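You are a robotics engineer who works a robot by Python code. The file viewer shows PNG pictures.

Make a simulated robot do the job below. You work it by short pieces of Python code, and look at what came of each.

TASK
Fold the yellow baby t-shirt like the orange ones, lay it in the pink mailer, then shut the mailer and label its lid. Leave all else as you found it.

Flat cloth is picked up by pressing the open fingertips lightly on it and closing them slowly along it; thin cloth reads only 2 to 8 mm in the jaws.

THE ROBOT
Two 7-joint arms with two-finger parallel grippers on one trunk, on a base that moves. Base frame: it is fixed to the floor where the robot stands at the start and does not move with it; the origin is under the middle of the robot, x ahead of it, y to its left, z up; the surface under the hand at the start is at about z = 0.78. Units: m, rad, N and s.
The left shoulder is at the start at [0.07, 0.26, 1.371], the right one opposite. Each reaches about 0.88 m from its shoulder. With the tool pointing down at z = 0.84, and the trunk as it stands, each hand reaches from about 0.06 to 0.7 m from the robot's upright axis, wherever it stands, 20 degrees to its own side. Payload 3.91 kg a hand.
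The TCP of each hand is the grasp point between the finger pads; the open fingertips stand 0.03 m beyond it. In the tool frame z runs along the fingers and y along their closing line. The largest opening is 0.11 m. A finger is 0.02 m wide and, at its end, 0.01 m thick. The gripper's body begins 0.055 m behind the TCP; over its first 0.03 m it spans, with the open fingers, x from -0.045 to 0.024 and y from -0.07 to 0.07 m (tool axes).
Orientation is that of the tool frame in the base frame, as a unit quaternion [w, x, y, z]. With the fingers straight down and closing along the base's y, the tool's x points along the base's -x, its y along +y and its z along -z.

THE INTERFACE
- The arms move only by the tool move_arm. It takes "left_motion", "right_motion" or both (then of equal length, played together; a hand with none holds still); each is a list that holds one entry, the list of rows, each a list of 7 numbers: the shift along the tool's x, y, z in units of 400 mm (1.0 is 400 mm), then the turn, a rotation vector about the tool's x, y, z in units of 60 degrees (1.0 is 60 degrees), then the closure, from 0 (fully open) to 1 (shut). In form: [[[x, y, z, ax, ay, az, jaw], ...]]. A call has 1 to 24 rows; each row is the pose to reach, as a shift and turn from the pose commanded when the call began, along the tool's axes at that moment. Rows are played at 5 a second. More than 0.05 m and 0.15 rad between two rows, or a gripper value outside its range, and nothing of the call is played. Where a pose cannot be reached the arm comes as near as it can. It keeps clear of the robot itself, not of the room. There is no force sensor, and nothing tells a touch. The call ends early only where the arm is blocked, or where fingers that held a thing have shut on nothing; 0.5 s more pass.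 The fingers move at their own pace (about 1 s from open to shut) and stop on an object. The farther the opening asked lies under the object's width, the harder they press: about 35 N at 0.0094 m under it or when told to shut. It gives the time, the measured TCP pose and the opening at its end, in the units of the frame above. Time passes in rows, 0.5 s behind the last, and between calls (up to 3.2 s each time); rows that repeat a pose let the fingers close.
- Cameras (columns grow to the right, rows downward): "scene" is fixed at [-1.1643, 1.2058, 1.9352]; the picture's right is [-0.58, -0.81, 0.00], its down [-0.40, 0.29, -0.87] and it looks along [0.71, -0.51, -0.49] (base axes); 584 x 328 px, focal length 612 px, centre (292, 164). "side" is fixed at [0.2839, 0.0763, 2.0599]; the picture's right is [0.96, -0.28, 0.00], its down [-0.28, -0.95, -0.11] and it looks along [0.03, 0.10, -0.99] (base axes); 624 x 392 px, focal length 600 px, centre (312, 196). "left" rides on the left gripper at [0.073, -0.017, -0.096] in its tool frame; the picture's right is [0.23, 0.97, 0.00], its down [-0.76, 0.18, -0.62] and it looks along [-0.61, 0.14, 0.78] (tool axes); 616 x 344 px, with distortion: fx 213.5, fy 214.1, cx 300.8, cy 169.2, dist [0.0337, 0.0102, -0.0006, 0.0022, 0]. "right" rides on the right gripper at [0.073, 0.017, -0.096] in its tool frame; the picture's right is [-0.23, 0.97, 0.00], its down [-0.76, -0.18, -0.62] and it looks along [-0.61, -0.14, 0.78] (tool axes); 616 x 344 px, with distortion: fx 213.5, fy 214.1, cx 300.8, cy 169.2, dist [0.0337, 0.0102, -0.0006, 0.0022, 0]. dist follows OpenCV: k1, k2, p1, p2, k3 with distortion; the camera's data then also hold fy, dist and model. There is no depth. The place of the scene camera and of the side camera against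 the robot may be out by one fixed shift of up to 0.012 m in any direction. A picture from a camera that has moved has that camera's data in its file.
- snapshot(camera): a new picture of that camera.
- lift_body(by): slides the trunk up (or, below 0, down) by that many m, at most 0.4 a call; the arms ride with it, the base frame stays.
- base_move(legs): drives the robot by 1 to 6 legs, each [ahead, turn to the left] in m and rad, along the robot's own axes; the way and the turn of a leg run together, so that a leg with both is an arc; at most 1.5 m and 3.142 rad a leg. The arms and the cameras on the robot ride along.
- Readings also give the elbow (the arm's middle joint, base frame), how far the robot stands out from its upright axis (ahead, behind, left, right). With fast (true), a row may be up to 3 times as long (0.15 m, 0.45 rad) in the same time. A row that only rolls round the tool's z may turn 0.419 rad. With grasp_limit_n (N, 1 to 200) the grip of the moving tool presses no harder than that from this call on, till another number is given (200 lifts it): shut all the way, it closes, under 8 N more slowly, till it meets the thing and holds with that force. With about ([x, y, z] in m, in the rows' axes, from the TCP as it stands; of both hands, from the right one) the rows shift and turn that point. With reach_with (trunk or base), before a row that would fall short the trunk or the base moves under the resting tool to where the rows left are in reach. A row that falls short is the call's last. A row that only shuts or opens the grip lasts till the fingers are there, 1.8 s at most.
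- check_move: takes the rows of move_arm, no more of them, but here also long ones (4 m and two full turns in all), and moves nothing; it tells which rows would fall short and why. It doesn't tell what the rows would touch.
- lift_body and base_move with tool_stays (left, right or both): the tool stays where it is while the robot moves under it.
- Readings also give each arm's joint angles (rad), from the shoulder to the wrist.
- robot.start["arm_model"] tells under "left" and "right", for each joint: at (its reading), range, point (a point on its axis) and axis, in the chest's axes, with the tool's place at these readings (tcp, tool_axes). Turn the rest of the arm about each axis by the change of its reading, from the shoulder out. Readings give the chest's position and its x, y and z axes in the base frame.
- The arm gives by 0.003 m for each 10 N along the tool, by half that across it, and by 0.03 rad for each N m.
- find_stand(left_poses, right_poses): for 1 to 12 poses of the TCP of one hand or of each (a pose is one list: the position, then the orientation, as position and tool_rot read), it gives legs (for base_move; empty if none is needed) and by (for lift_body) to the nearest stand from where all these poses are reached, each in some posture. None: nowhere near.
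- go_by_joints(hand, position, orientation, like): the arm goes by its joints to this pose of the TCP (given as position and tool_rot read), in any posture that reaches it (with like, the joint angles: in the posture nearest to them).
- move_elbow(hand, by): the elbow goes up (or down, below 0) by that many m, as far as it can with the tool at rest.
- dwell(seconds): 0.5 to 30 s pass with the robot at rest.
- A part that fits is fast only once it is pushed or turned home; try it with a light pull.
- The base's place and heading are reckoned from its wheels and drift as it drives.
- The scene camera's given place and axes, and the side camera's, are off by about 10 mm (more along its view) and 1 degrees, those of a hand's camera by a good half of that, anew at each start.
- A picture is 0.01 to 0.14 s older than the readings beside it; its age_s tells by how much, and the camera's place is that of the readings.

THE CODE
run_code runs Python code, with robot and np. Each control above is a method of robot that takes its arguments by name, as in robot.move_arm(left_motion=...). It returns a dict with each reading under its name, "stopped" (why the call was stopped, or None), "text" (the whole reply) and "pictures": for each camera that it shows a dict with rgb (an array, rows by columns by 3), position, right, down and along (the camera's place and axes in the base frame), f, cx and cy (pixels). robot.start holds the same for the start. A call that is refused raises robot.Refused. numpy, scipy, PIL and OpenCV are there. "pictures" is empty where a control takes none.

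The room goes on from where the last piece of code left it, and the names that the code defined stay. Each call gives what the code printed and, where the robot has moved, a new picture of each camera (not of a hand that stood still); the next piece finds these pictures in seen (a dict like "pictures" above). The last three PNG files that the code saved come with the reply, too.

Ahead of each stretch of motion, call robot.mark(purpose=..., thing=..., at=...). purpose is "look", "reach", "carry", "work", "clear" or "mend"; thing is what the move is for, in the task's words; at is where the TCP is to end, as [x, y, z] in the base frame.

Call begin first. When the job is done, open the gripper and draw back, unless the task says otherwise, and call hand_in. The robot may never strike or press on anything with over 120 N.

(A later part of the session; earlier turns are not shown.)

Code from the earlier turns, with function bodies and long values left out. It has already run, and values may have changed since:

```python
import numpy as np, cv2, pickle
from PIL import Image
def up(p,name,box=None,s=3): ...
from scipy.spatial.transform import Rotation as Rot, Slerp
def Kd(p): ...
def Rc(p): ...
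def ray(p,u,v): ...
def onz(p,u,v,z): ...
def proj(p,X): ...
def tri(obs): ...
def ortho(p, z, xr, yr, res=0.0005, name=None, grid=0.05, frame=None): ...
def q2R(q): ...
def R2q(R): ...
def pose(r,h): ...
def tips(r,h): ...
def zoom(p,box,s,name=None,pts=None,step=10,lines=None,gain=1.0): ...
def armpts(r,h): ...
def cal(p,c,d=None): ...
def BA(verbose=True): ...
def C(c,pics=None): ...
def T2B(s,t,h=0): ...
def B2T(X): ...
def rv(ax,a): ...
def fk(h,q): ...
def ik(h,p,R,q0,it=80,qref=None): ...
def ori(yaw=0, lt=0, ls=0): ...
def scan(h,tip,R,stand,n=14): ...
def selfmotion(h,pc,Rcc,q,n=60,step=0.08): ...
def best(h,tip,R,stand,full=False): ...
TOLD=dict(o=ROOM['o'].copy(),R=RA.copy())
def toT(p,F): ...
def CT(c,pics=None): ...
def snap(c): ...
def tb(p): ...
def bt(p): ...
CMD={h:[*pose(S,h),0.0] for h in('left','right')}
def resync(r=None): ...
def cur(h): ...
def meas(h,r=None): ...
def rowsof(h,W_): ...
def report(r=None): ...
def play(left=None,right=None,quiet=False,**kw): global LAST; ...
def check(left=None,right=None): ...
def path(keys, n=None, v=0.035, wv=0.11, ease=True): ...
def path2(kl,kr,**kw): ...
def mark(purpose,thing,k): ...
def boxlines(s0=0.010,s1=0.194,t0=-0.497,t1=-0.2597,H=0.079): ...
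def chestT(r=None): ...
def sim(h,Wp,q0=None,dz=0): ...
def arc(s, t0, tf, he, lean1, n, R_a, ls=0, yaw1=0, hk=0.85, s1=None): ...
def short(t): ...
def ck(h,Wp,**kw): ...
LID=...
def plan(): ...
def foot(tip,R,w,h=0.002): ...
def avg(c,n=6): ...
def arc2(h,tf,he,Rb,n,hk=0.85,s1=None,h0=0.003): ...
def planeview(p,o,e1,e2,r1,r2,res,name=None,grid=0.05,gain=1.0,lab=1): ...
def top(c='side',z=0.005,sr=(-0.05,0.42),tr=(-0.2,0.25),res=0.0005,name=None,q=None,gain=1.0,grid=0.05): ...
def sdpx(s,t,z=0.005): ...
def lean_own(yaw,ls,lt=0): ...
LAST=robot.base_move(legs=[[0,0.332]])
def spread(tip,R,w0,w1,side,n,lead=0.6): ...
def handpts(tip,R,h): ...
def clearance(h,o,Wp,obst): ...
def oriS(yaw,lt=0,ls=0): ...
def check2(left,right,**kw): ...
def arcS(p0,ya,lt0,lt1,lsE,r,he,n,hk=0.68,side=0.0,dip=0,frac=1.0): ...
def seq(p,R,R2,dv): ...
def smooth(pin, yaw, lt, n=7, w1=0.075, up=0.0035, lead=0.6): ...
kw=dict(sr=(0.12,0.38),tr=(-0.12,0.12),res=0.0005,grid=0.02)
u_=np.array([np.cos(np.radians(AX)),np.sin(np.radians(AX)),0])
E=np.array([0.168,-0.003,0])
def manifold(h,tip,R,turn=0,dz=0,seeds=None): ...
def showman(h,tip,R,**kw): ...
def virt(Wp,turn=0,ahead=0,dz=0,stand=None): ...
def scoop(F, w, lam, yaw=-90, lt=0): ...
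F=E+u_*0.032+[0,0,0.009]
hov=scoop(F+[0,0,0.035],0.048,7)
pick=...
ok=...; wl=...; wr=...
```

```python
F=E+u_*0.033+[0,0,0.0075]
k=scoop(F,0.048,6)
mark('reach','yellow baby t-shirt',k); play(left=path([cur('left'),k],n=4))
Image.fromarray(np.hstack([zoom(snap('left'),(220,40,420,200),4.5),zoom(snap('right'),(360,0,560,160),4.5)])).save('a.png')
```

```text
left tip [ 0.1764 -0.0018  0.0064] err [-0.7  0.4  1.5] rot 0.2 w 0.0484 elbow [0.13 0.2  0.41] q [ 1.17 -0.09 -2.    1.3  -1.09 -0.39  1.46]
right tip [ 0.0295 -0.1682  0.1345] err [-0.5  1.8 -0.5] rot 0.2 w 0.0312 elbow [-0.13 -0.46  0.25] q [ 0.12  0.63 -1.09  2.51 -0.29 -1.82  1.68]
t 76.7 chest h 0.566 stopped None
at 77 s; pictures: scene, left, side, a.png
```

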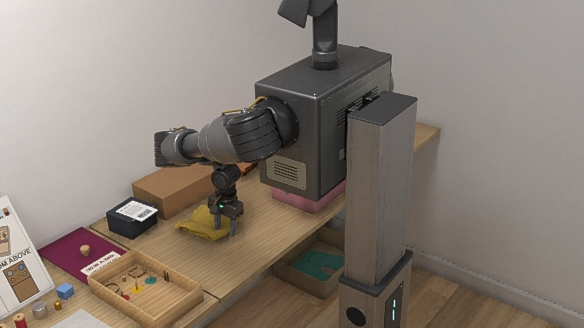

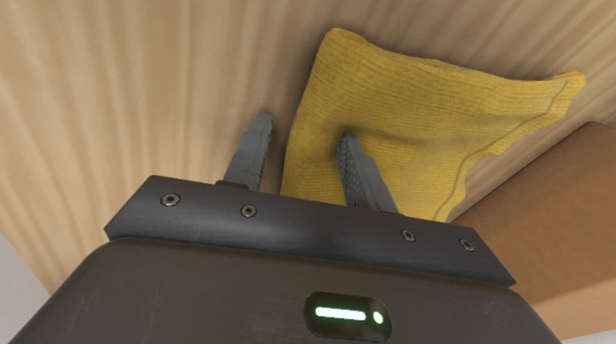

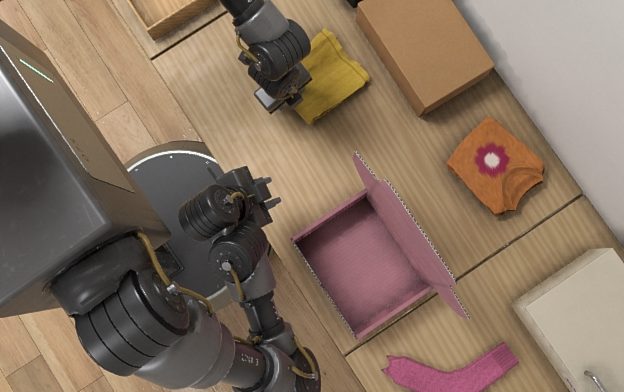

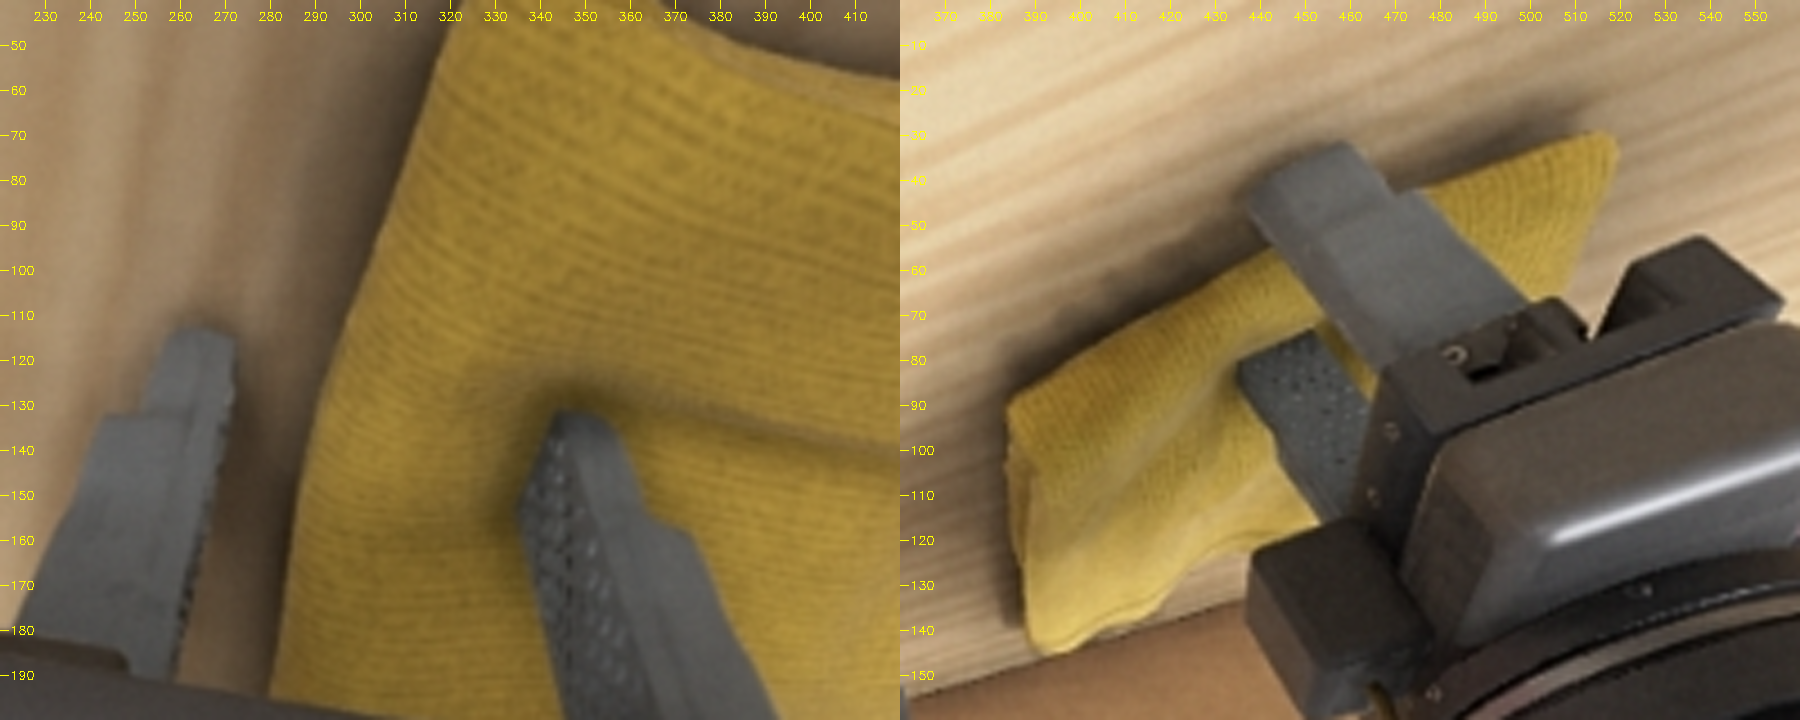

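```python
ws=np.linspace(0.048,0.010,8)[1:]; wl=[]
for i,w in enumerate(ws):
    p,R,_=scoop(F,w,np.degrees(np.arcsin(0.0074/(w+0.01)))); wl.append((p,R,w-0.0027 if i<len(ws)-1 else 0.0))
wl+=[wl[-1]]*2
t=ck('left',wl); print(t)
if t=='OK':
    mark('work','yellow baby t-shirt',wl[-1]); play(left=wl)
    Image.fromarray(np.hstack([zoom(snap('left'),(220,20,420,180),4.5),zoom(snap('right'),(360,0,560,160),4.5)])).save('a.png')
```

```text
OK
left tip [ 0.1947 -0.0007  0.0081] err [-1.6 -0.2  2.4] rot 0.4 w 0.0064 elbow [0.13 0.2  0.41] q [ 1.17 -0.12 -2.09  1.4  -1.05 -0.7   1.6 ]
right tip [ 0.0293 -0.1685  0.1346] err [-0.7  1.5 -0.4] rot 0.3 w 0.0312 elbow [-0.13 -0.46  0.25] q [ 0.12  0.63 -1.09  2.51 -0.29 -1.82  1.68]
t 78.5 chest h 0.566 stopped None
at 79 s; pictures: scene, left, side, a.png
```

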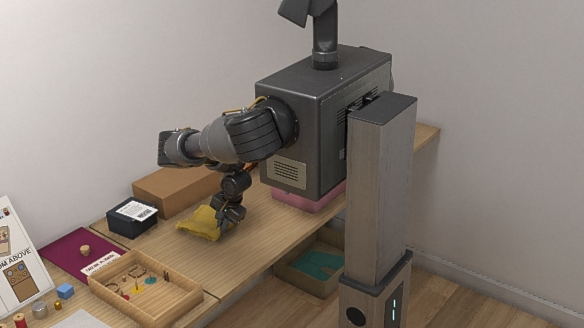

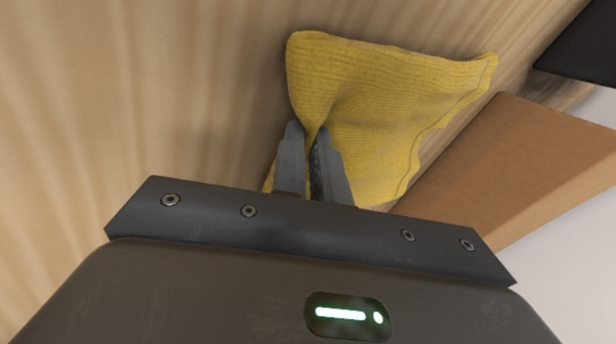

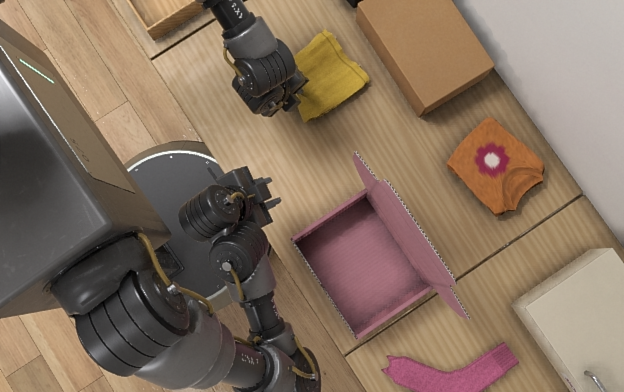

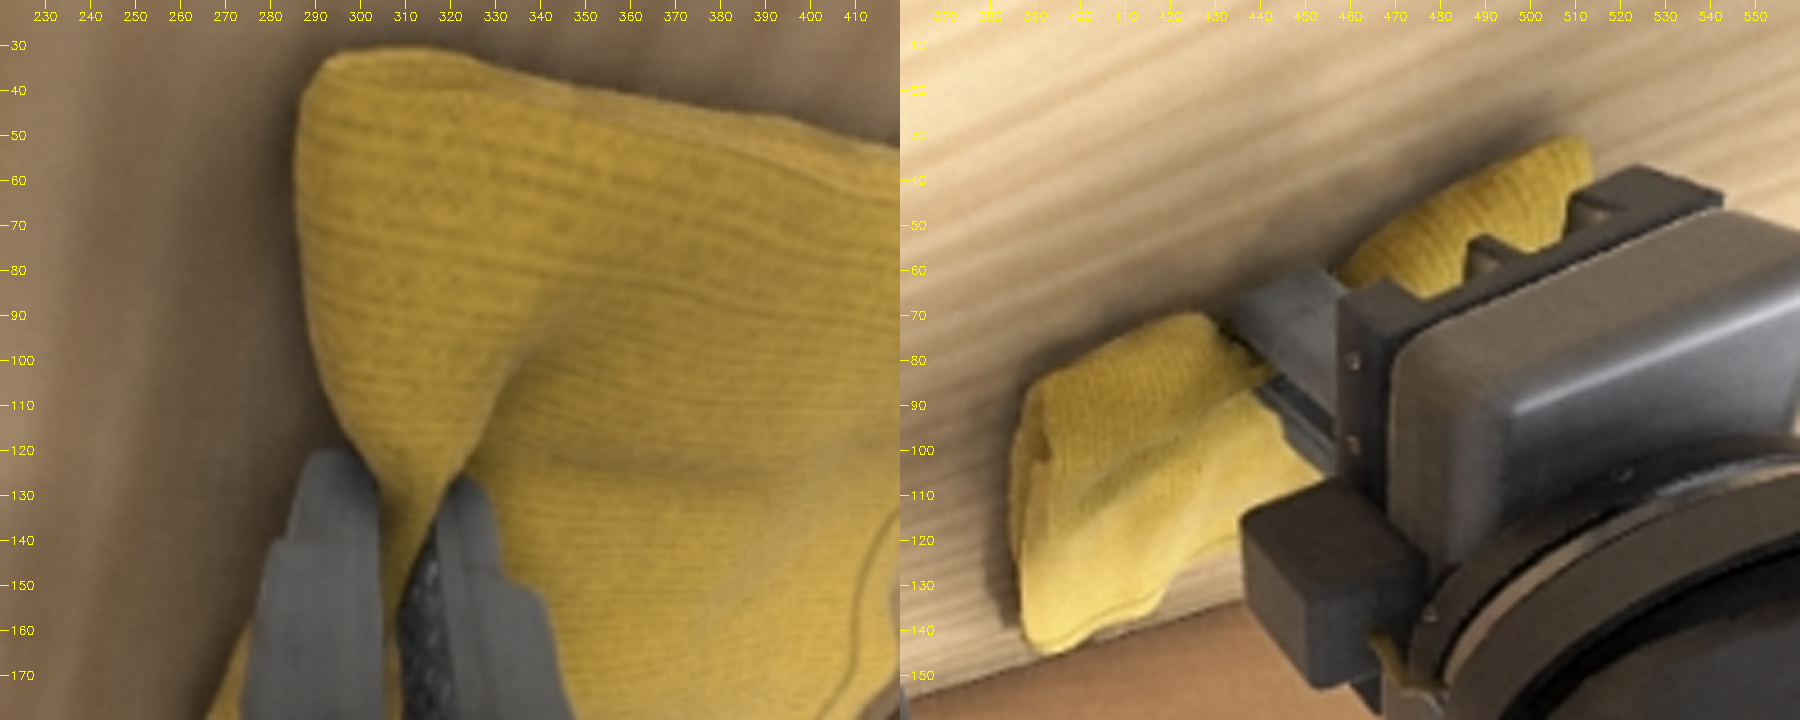

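```python
c0=cur('left')
keys=[c0,(c0[0]+u_*0.012+[0,0,0.06],oriS(-90,0,-17),0),(c0[0]+u_*0.025+[0,0,0.13],oriS(-90,0,-9),0),((0.212,0.0,0.19),ori(-80,2,-3),0),((0.185,0.0,0.24),ori(-42,6,-2),0),((0.155,-0.005,0.262),ori(2,10,-2),0)]
wl=path(keys,v=0.026,wv=0.125)
t=ck('left',wl); print(len(wl),t)
if t=='OK':
    mark('carry','yellow baby t-shirt',wl[-1]); play(left=wl)
    qr=snap('right'); zoom(qr,(316,0,616,300),3,'a.png'); zoom(avg('scene',3),(170,120,290,250),8,'b.png')
```

```text
24 row 21, 22, 23, 24 (row 21: joint 5, 7 at its end (1 is at the shoulder); short by 0.007 m and 0.105 rad; another posture of
at 79 s; pictures: scene, side
```

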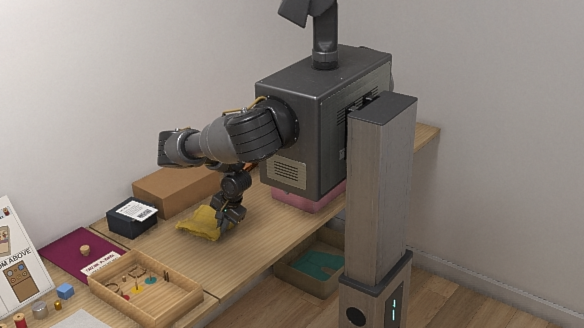

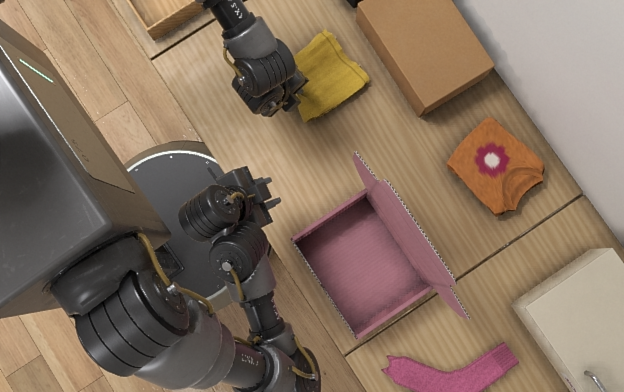

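```python
for xs,lt,yw in ((0.16,20,-8),(0.17,20,2),(0.16,28,2),(0.16,15,-15)):
    keys=[c0,(c0[0]+u_*0.012+[0,0,0.06],oriS(-90,0,-17),0),(c0[0]+u_*0.025+[0,0,0.13],oriS(-90,0,-9),0),((0.212,0.0,0.19),ori(-80,2,-3),0),((0.19,0.0,0.235),ori(-45,lt*0.55,-2),0),((xs,-0.005,0.255),ori(yw,lt,-2),0)]
    wl=path(keys,v=0.026,wv=0.125); print(xs,lt,yw,ck('left',wl[::2][-12:]+[wl[-1]])[:90])
    for st in ((-0.36,-0.378,0),(-0.36,-0.40,0)):
        Wp=[((0.098,-0.43,0.23),ori(0,20,-2),0),((0.10,-0.465,0.19),ori(0,20,-2),0),((0.10,-0.468,0.165),ori(0,20,-2),0),((0.10,-0.43,0.13),ori(0,20,-2),0),((0.10,-0.39,0.09),ori(0,20,-2),0),((0.10,-0.35,0.055),ori(0,18,-2),0),((0.10,-0.312,0.02),ori(0,16,-2),0)]
        print('    ',st,ck('left',wl[::2][-12:]+[wl[-1]]+virt(Wp,stand=st))[:110])
```

```text
0.16 20 -8 row 12 (row 12: joint 5, 7 at its end (1 is at the shoulder); short by 0.003 m and 0.052 r
     (-0.36, -0.378, 0) row 12, 13 (row 12: joint 5, 7 at its end (1 is at the shoulder); short by 0.003 m and 0.052 rad; another post
     (-0.36, -0.4, 0) row 12, 13 (row 12: joint 5, 7 at its end (1 is at the shoulder); short by 0.003 m and 0.052 rad; another post
0.17 20 2 row 12, 13 (row 12: joint 5, 7 at its end (1 is at the shoulder); short by 0.004 m and 0.1
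     (-0.36, -0.378, 0) row 12, 13, 14 (row 12: joint 5, 7 at its end (1 is at the shoulder); short by 0.004 m and 0.122 rad; another 
     (-0.36, -0.4, 0) row 12, 13, 14 (row 12: joint 5, 7 at its end (1 is at the shoulder); short by 0.004 m and 0.122 rad; another 
0.16 28 2 row 12, 13 (row 12: joint 5, 7 at its end (1 is at the shoulder); short by 0.005 m and 0.1
     (-0.36, -0.378, 0) row 12, 13, 14 (row 12: joint 5, 7 at its end (1 is at the shoulder); short by 0.005 m and 0.105 rad; another 
     (-0.36, -0.4, 0) row 12, 13, 14 (row 12: joint 5, 7 at its end (1 is at the shoulder); short by 0.005 m and 0.105 rad; another 
0.16 15 -15 OK
     (-0.36, -0.378, 0) row 13 (row 13: joint 5, 7 at its end (1 is at the shoulder); short by 0.034 m and 0.209 rad; another posture 
     (-0.36, -0.4, 0) row 13 (row 13: joint 5, 7 at its end (1 is at the shoulder); short by 0.026 m and 0.209 rad; another posture
at 79 s; pictures: scene, side
```

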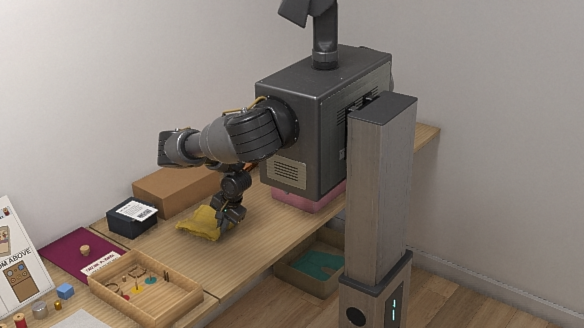

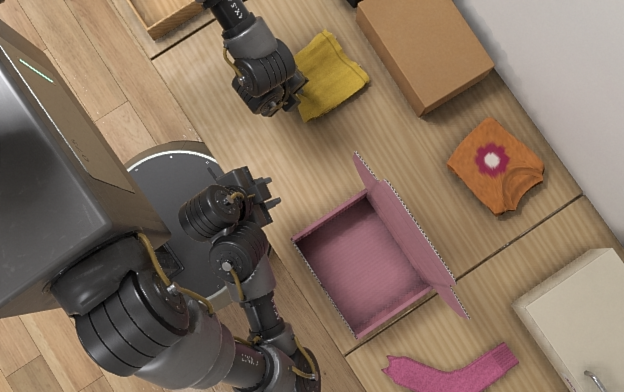

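```python
def liftkeys(c):
    return [c,(c0[0]+u_*0.025+[0,0,0.135],oriS(-90,0,-11),0),((0.212,0.0,0.19),ori(-80,2,-3),0),((0.19,0.0,0.235),ori(-45,8,-2),0),((0.16,-0.005,0.258),ori(0,15,-2),0)]
wl=path(liftkeys((c0[0]+[0,0,0.08],c0[1],0)),v=0.026,wv=0.125)
Wp=[((0.098,-0.43,0.24),ori(0,17,-2),0),((0.10,-0.465,0.19),ori(0,20,-2),0),((0.10,-0.468,0.165),ori(0,20,-2),0),((0.10,-0.43,0.13),ori(0,20,-2),0),((0.10,-0.39,0.09),ori(0,20,-2),0),((0.10,-0.35,0.055),ori(0,18,-2),0),((0.10,-0.312,0.02),ori(0,16,-2),0)]
t=ck('left',wl[::2]+[wl[-1]]+virt(Wp,stand=(-0.35,-0.378,0)),dz=0.08); print(len(wl),t,LAST['trunk travel left (down, up)'])
if t=='OK':
    mark('carry','yellow baby t-shirt',wl[-1])
    cl=cur('left'); LAST=robot.lift_body(by=0.08)
    for h in CMD: CMD[h][0]=CMD[h][0]+[0,0,0.08]
    report(); resync()
    wl=path(liftkeys(cur('left')),v=0.026,wv=0.125); play(left=wl)
    qr=snap('right'); zoom(qr,(316,0,616,300),3,'a.png'); zoom(avg('scene',3),(170,120,290,250),8,'b.png')
```

```text
20 row 11 (row 11: joint 5, 7 at its end (1 is at the shoulder); short by 0.004 m and 0.052 rad; another posture of the arm reac [-0.856, 0.084]
at 79 s; pictures: scene, side
```

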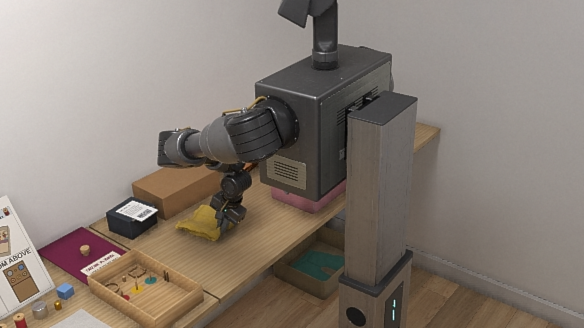

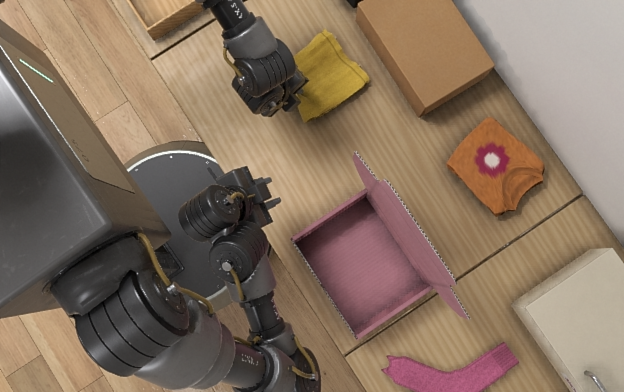

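```python
def liftkeys(c):
    return [c,(c0[0]+u_*0.025+[0,0,0.135],oriS(-90,0,-11),0),((0.212,0.0,0.19),ori(-80,2,-3),0),((0.19,0.0,0.235),ori(-48,8,-2),0),((0.16,-0.005,0.258),ori(-12,14,-2),0)]
wl=path(liftkeys((c0[0]+[0,0,0.08],c0[1],0)),v=0.026,wv=0.125)
t=ck('left',wl[::2]+[wl[-1]]+virt(Wp,stand=(-0.35,-0.378,0)),dz=0.08); print(len(wl),t)
if t=='OK':
    mark('carry','yellow baby t-shirt',wl[-1])
    LAST=robot.lift_body(by=0.08)
    for h in CMD: CMD[h][0]=CMD[h][0]+[0,0,0.08]
    report(); resync()
    wl=path(liftkeys(cur('left')),v=0.026,wv=0.125); play(left=wl)
    qr=snap('right'); zoom(qr,(316,0,616,300),3,'a.png'); zoom(avg('scene',3),(170,120,290,250),8,'b.png')
```

```text
18 OK
left tip [ 0.1951 -0.0004  0.0859] err [-1.1  0.2  0.3] rot 0.3 w 0.0064 elbow [0.13 0.2  0.48] q [ 1.16 -0.12 -2.09  1.39 -1.05 -0.7   1.6 ]
right tip [ 0.0304 -0.1687  0.2142] err [ 0.4  1.3 -0.8] rot 0.2 w 0.0312 elbow [-0.13 -0.46  0.33] q [ 0.12  0.63 -1.09  2.51 -0.29 -1.82  1.68]
t 80.6 chest h 0.646 stopped None
left tip [ 0.1609 -0.0046  0.2587] err [0.9 0.4 0.7] rot 0.2 w 0.006 elbow [0.16 0.3  0.57] q [ 1.36  0.16 -1.65  1.84 -1.27 -0.27  2.94]
right tip [ 0.0302 -0.1684  0.2146] err [-0.2  0.3  0.4] rot 0.0 w 0.0312 elbow [-0.13 -0.46  0.33] q [ 0.12  0.63 -1.09  2.51 -0.29 -1.82  1.67]
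t 85.2 chest h 0.646 stopped None
at 86 s; pictures: scene, right, left, side, a.png, b.png
```

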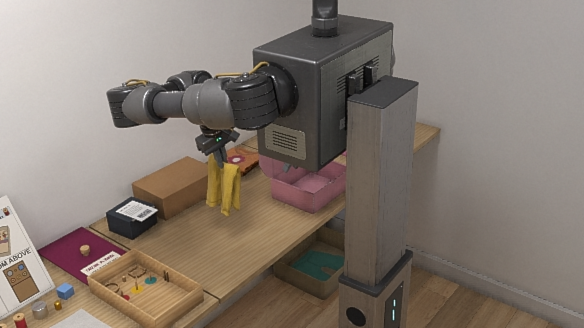

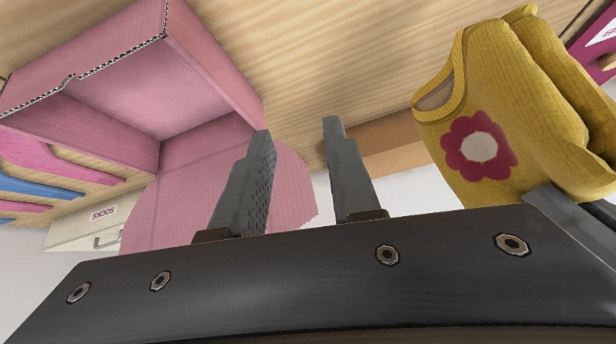

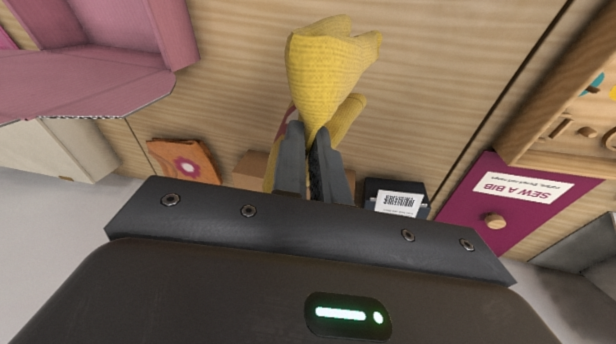

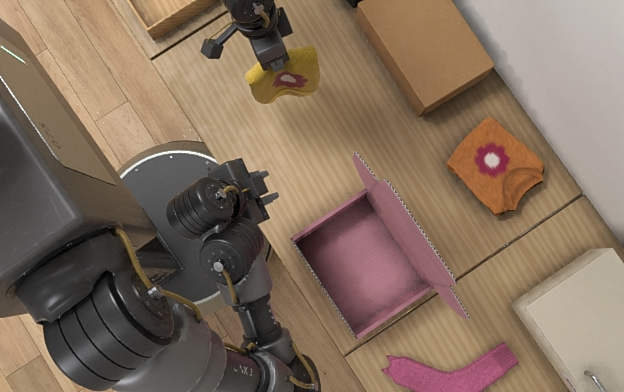

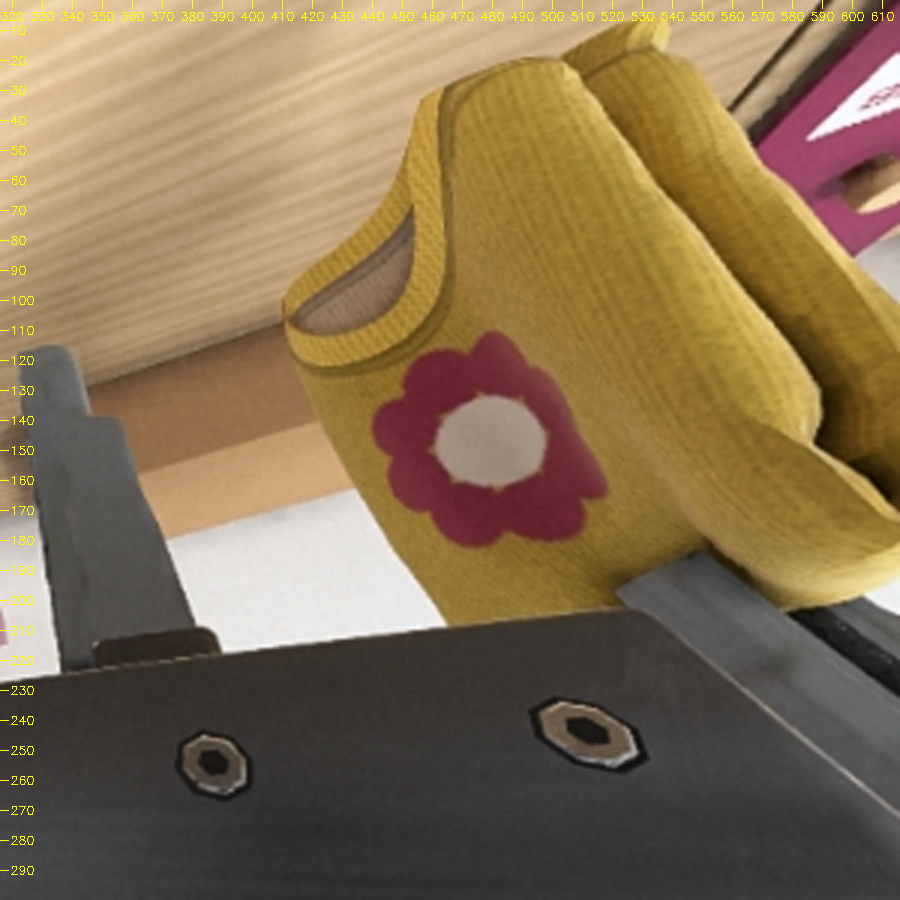

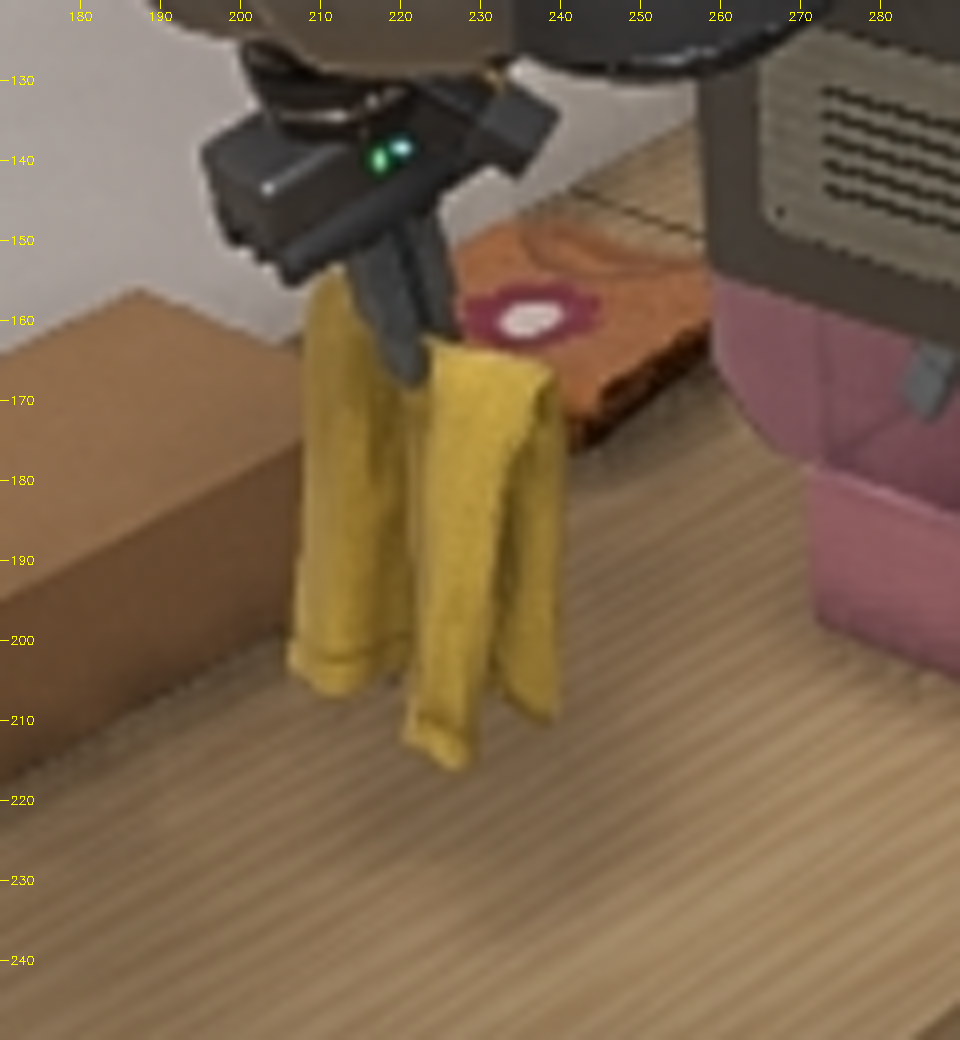

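```python
import inspect
report()
```

```text
left tip [ 0.1609 -0.0046  0.2587] err [0.9 0.4 0.7] rot 0.2 w 0.006 elbow [0.16 0.3  0.57] q [ 1.36  0.16 -1.65  1.84 -1.27 -0.27  2.94]
right tip [ 0.0302 -0.1684  0.2146] err [-0.2  0.3  0.4] rot 0.0 w 0.0312 elbow [-0.13 -0.46  0.33] q [ 0.12  0.63 -1.09  2.51 -0.29 -1.82  1.67]
t 85.2 chest h 0.646 stopped None
at 86 s; pictures: none, as the robot has not moved
```

```python
sc=snap('scene'); sd=snap('side')
zoom(sc,(0,0,584,328),2.2,'a.png',step=50)
zoom(sd,(0,0,624,392),2.0,'b.png',step=50)
print(LAST['text'])
```

```text
t: 85.2
left_position: [0.3119, 0.4479, 1.0673]
left_tool_rot: [0.046, -0.039, 0.992, -0.112]
left_grip_width: 0.006
left_joint angles: [1.361, 0.161, -1.651, 1.836, -1.267, -0.272, 2.939]
left_elbow: [0.229, 0.732, 1.345]
right_position: [0.2233, 0.2428, 1.0206]
right_tool_rot: [0.235, -0.055, 0.969, 0.057]
right_grip_width: 0.0312
right_joint angles: [0.119, 0.627, -1.087, 2.512, -0.291, -1.82, 1.674]
right_elbow: [0.167, -0.08, 1.107]
left joints allow a turn about the tool's z of: [6.109, 0.0]
trunk travel left (down, up): [-0.936, 0.004]
robot x, y, heading: [-0.0937, 0.3162, 0.327]
stands out: [0.5, 0.28, 0.35, 0.54]
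chest position: [-0.0953, 0.3169, 1.4257]
chest axes: [[0.9477, 0.3193, -0.0001], [-0.3193, 0.9477, 0.0001], [0.0002, 0.0, 1.0]]
at 86 s; pictures: a.png, b.png
```

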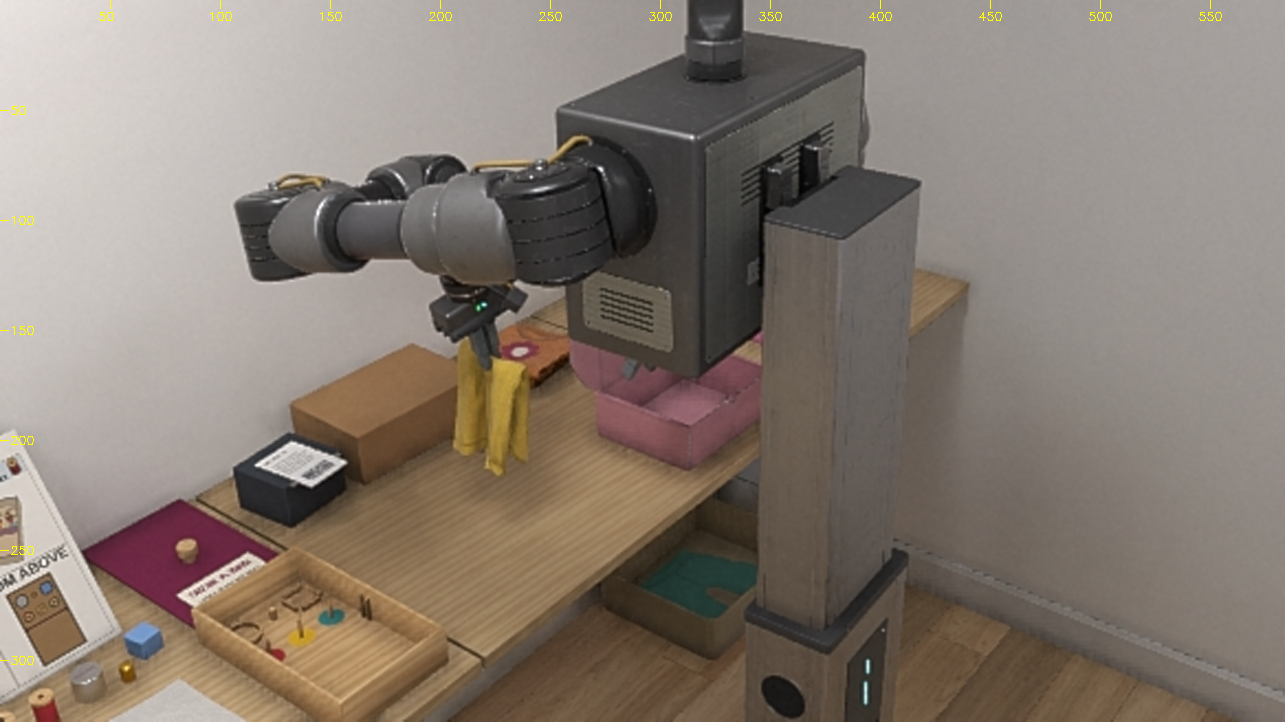

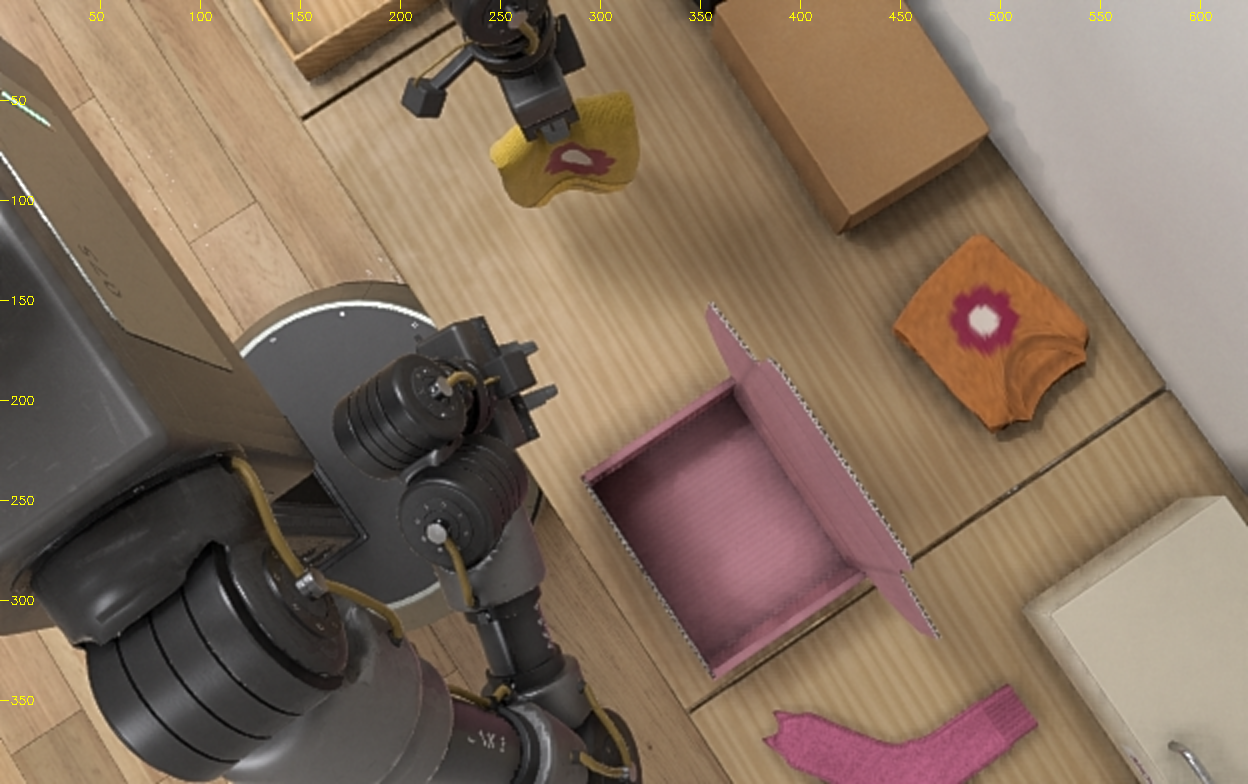

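```python
zoom(sc,(190,140,260,230),10,'a.png',step=10)
lc=snap('left'); rc=snap('right')
zoom(rc,(0,0,616,344),2,'b.png',step=50)
zoom(lc,(0,0,616,344),2,'c.png',step=50)
for (u,v) in [(225,215),(214,206),(237,209)]:
    d=ray(sc,u,v); print(u,v,d)
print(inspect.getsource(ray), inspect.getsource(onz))
```

```text
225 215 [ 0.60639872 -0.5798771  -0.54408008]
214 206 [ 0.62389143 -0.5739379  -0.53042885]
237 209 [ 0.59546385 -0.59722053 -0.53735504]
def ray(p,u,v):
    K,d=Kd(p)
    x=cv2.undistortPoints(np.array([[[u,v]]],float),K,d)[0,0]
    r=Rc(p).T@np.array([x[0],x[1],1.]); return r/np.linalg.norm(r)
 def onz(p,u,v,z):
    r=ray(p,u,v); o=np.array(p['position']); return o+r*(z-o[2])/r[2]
at 86 s; pictures: a.png, b.png, c.png
```

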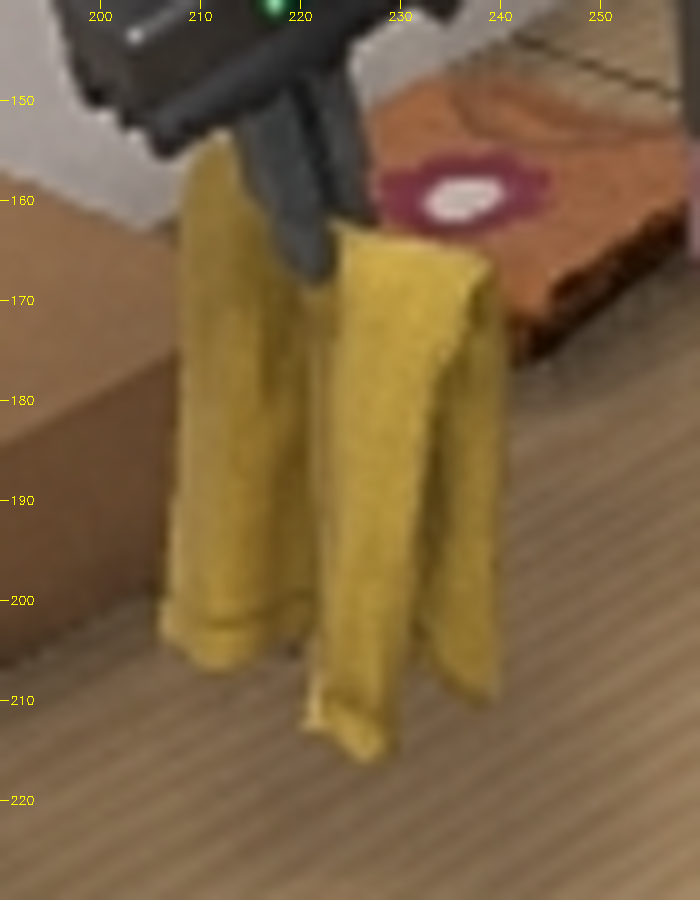

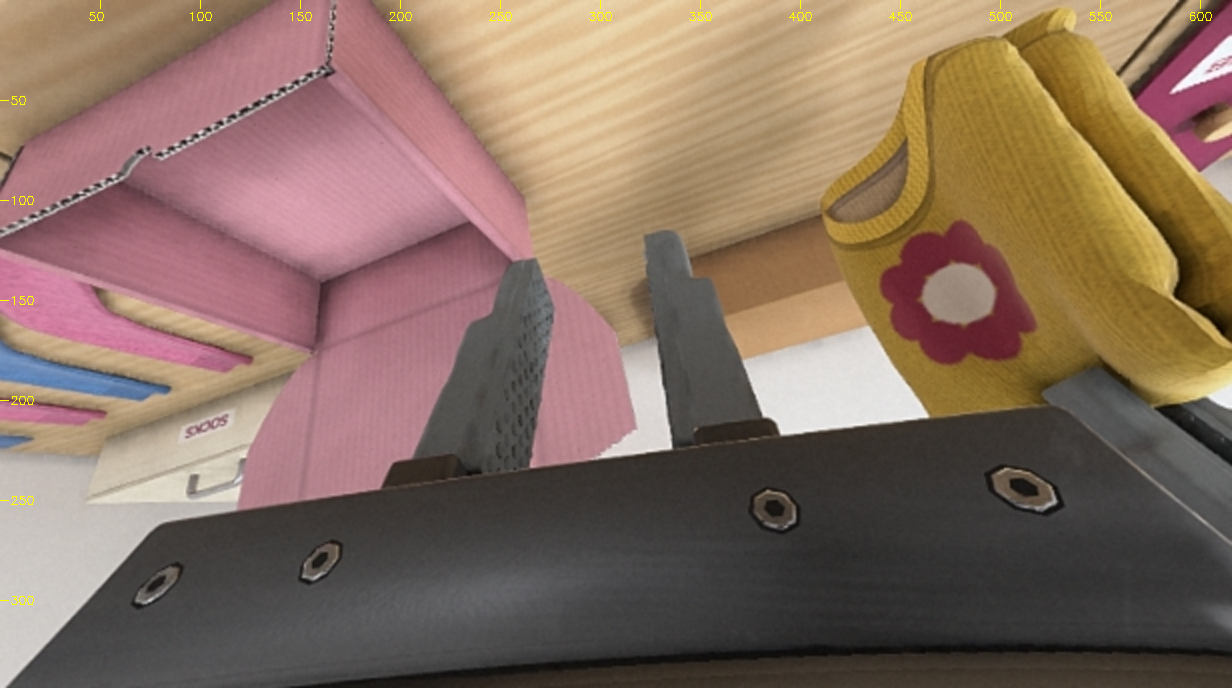

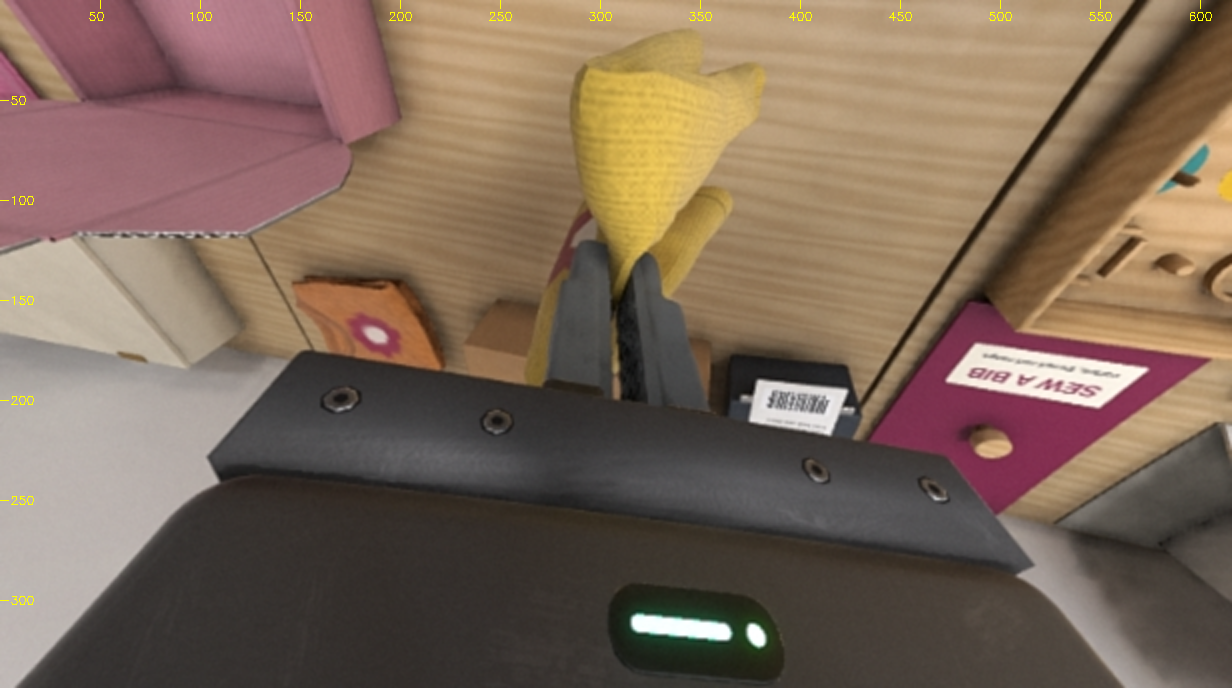

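```python
print(tri([(sc,227,216),(rc,532,6),(lc,380,35)]))
print(tri([(sc,238,210),(rc,463,29)]))
print(tri([(rc,503,20),(lc,345,16)]))
print(tri([(sc,211,207),(lc,362,96)]))
c,Rch=chestT(); print(c, np.degrees(np.arctan2(Rch[1,0],Rch[0,0])))
b=bt([LAST['robot x, y, heading'][0],LAST['robot x, y, heading'][1],0]); print(b, np.degrees(LAST['robot x, y, heading'][2])-np.degrees(np.arctan2(TOLD['R'][1,0],TOLD['R'][0,0])))
```

```text
(array([0.12111952, 0.0395499 , 0.11069203]), [array([ 0.1, -0.2]), array([-0.6, -0.7]), array([0.7, 0.3])])
(array([ 0.11933574, -0.00890251,  0.10619503]), [array([0.2, 0.3]), array([0.2, 1.3])])
(array([0.10354505, 0.00308244, 0.12937808]), [array([-2.4,  2.3]), array([ 1.5, -1.5])])
(array([0.18708973, 0.03653035, 0.11463915]), [array([1.4, 0.4]), array([1.4, 3.4])])
[-0.26773238 -0.00593605  0.64617082] 1.92024822083635
[-0.26640101 -0.00706629 -0.77952918] 2.0362182221538987
at 86 s; pictures: none, as the robot has not moved
```

```python
robot.mark(purpose='carry',thing='folded yellow t-shirt',at=[float(x) for x in tb((0.078,-0.385,0.288))])
r=robot.base_move(legs=[[0,1.318],[-0.381,0],[0,-1.353]]); LAST=r
print(r['text']); resync(); report()
c,Rch=chestT(); print(c, np.degrees(np.arctan2(Rch[1,0],Rch[0,0])))
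```

```text
t: 114.3
left_position: [0.3505, 0.0453, 1.067]
left_tool_rot: [0.044, -0.016, 0.992, -0.115]
left_grip_width: 0.0048
left_joint angles: [1.36, 0.162, -1.649, 1.836, -1.267, -0.274, 2.934]
left_elbow: [0.279, 0.333, 1.344]
right_position: [0.2535, -0.1559, 1.0206]
right_tool_rot: [0.236, -0.036, 0.97, 0.05]
right_grip_width: 0.0312
right_joint angles: [0.119, 0.623, -1.089, 2.512, -0.291, -1.829, 1.67]
right_elbow: [0.185, -0.475, 1.106]
trunk travel left (down, up): [-0.936, 0.004]
robot x, y, heading: [-0.059, -0.0675, 0.285]
stands out: [0.5, 0.28, 0.35, 0.54]
chest position: [-0.0618, -0.0687, 1.4254]
chest axes: [[0.9599, 0.2802, 0.0003], [-0.2802, 0.9599, -0.0001], [-0.0003, 0.0, 1.0]]
left tip [ 0.0819 -0.4015  0.2584] err [0. 0. 0.] rot 0.0 w 0.0048 elbow [ 0.1  -0.1   0.56] q [ 1.36  0.16 -1.65  1.84 -1.27 -0.27  2.93]
right tip [-0.0555 -0.5597  0.2146] err [0. 0. 0.] rot 0.0 w 0.0312 elbow [-0.23 -0.84  0.33] q [ 0.12  0.62 -1.09  2.51 -0.29 -1.83  1.67]
t 114.3 chest h 0.646 stopped None
[-0.34644825 -0.38489967  0.64587082] -0.42669139479954327
at 114 s; pictures: scene, right, left, side
```

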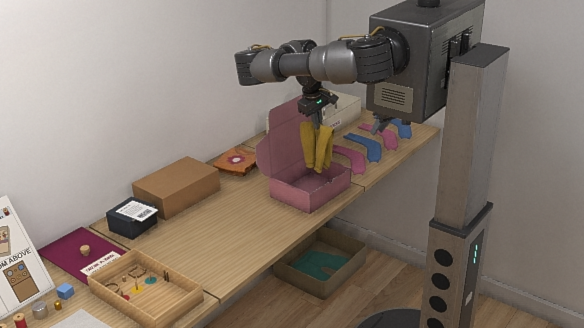

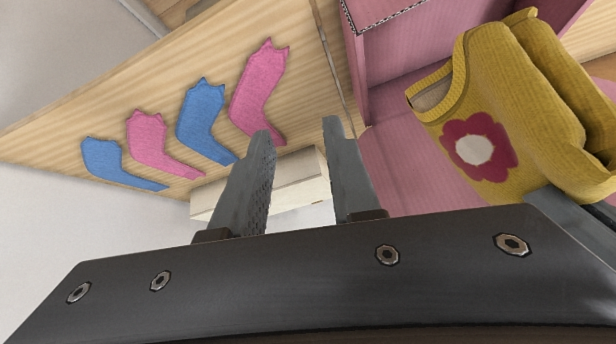

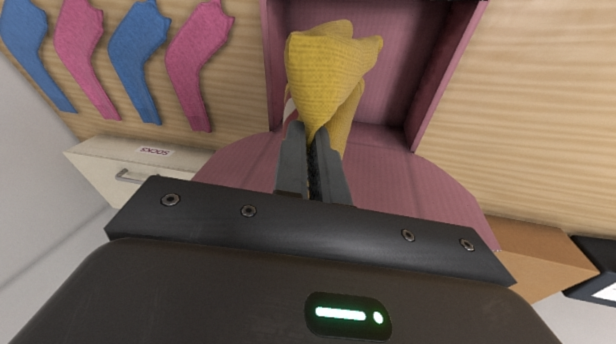

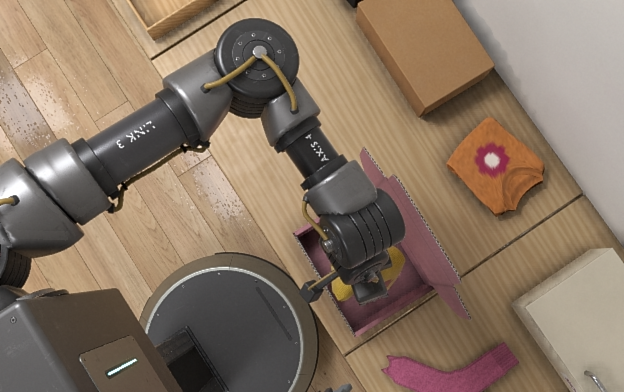

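```python
def lidlines(ds=0):
    s=0.1925+ds
    return [[(s,-0.272,0.079),(s,-0.272,0.258),(s,-0.484,0.258),(s,-0.484,0.079)]]
lc=snap('left'); rc=snap('right'); sd=snap('side'); sc=snap('scene')
zoom(lc,(200,0,520,200),4,'a.png',lines=boxlines()+lidlines(),gain=1.5)
zoom(rc,(300,0,616,200),4,'b.png',lines=boxlines()+lidlines(),gain=1.3)
zoom(sd,(270,130,490,360),4,'c.png',lines=boxlines()+lidlines(),gain=1.2)
```

```text
at 117 s; pictures: a.png, b.png, c.png
```

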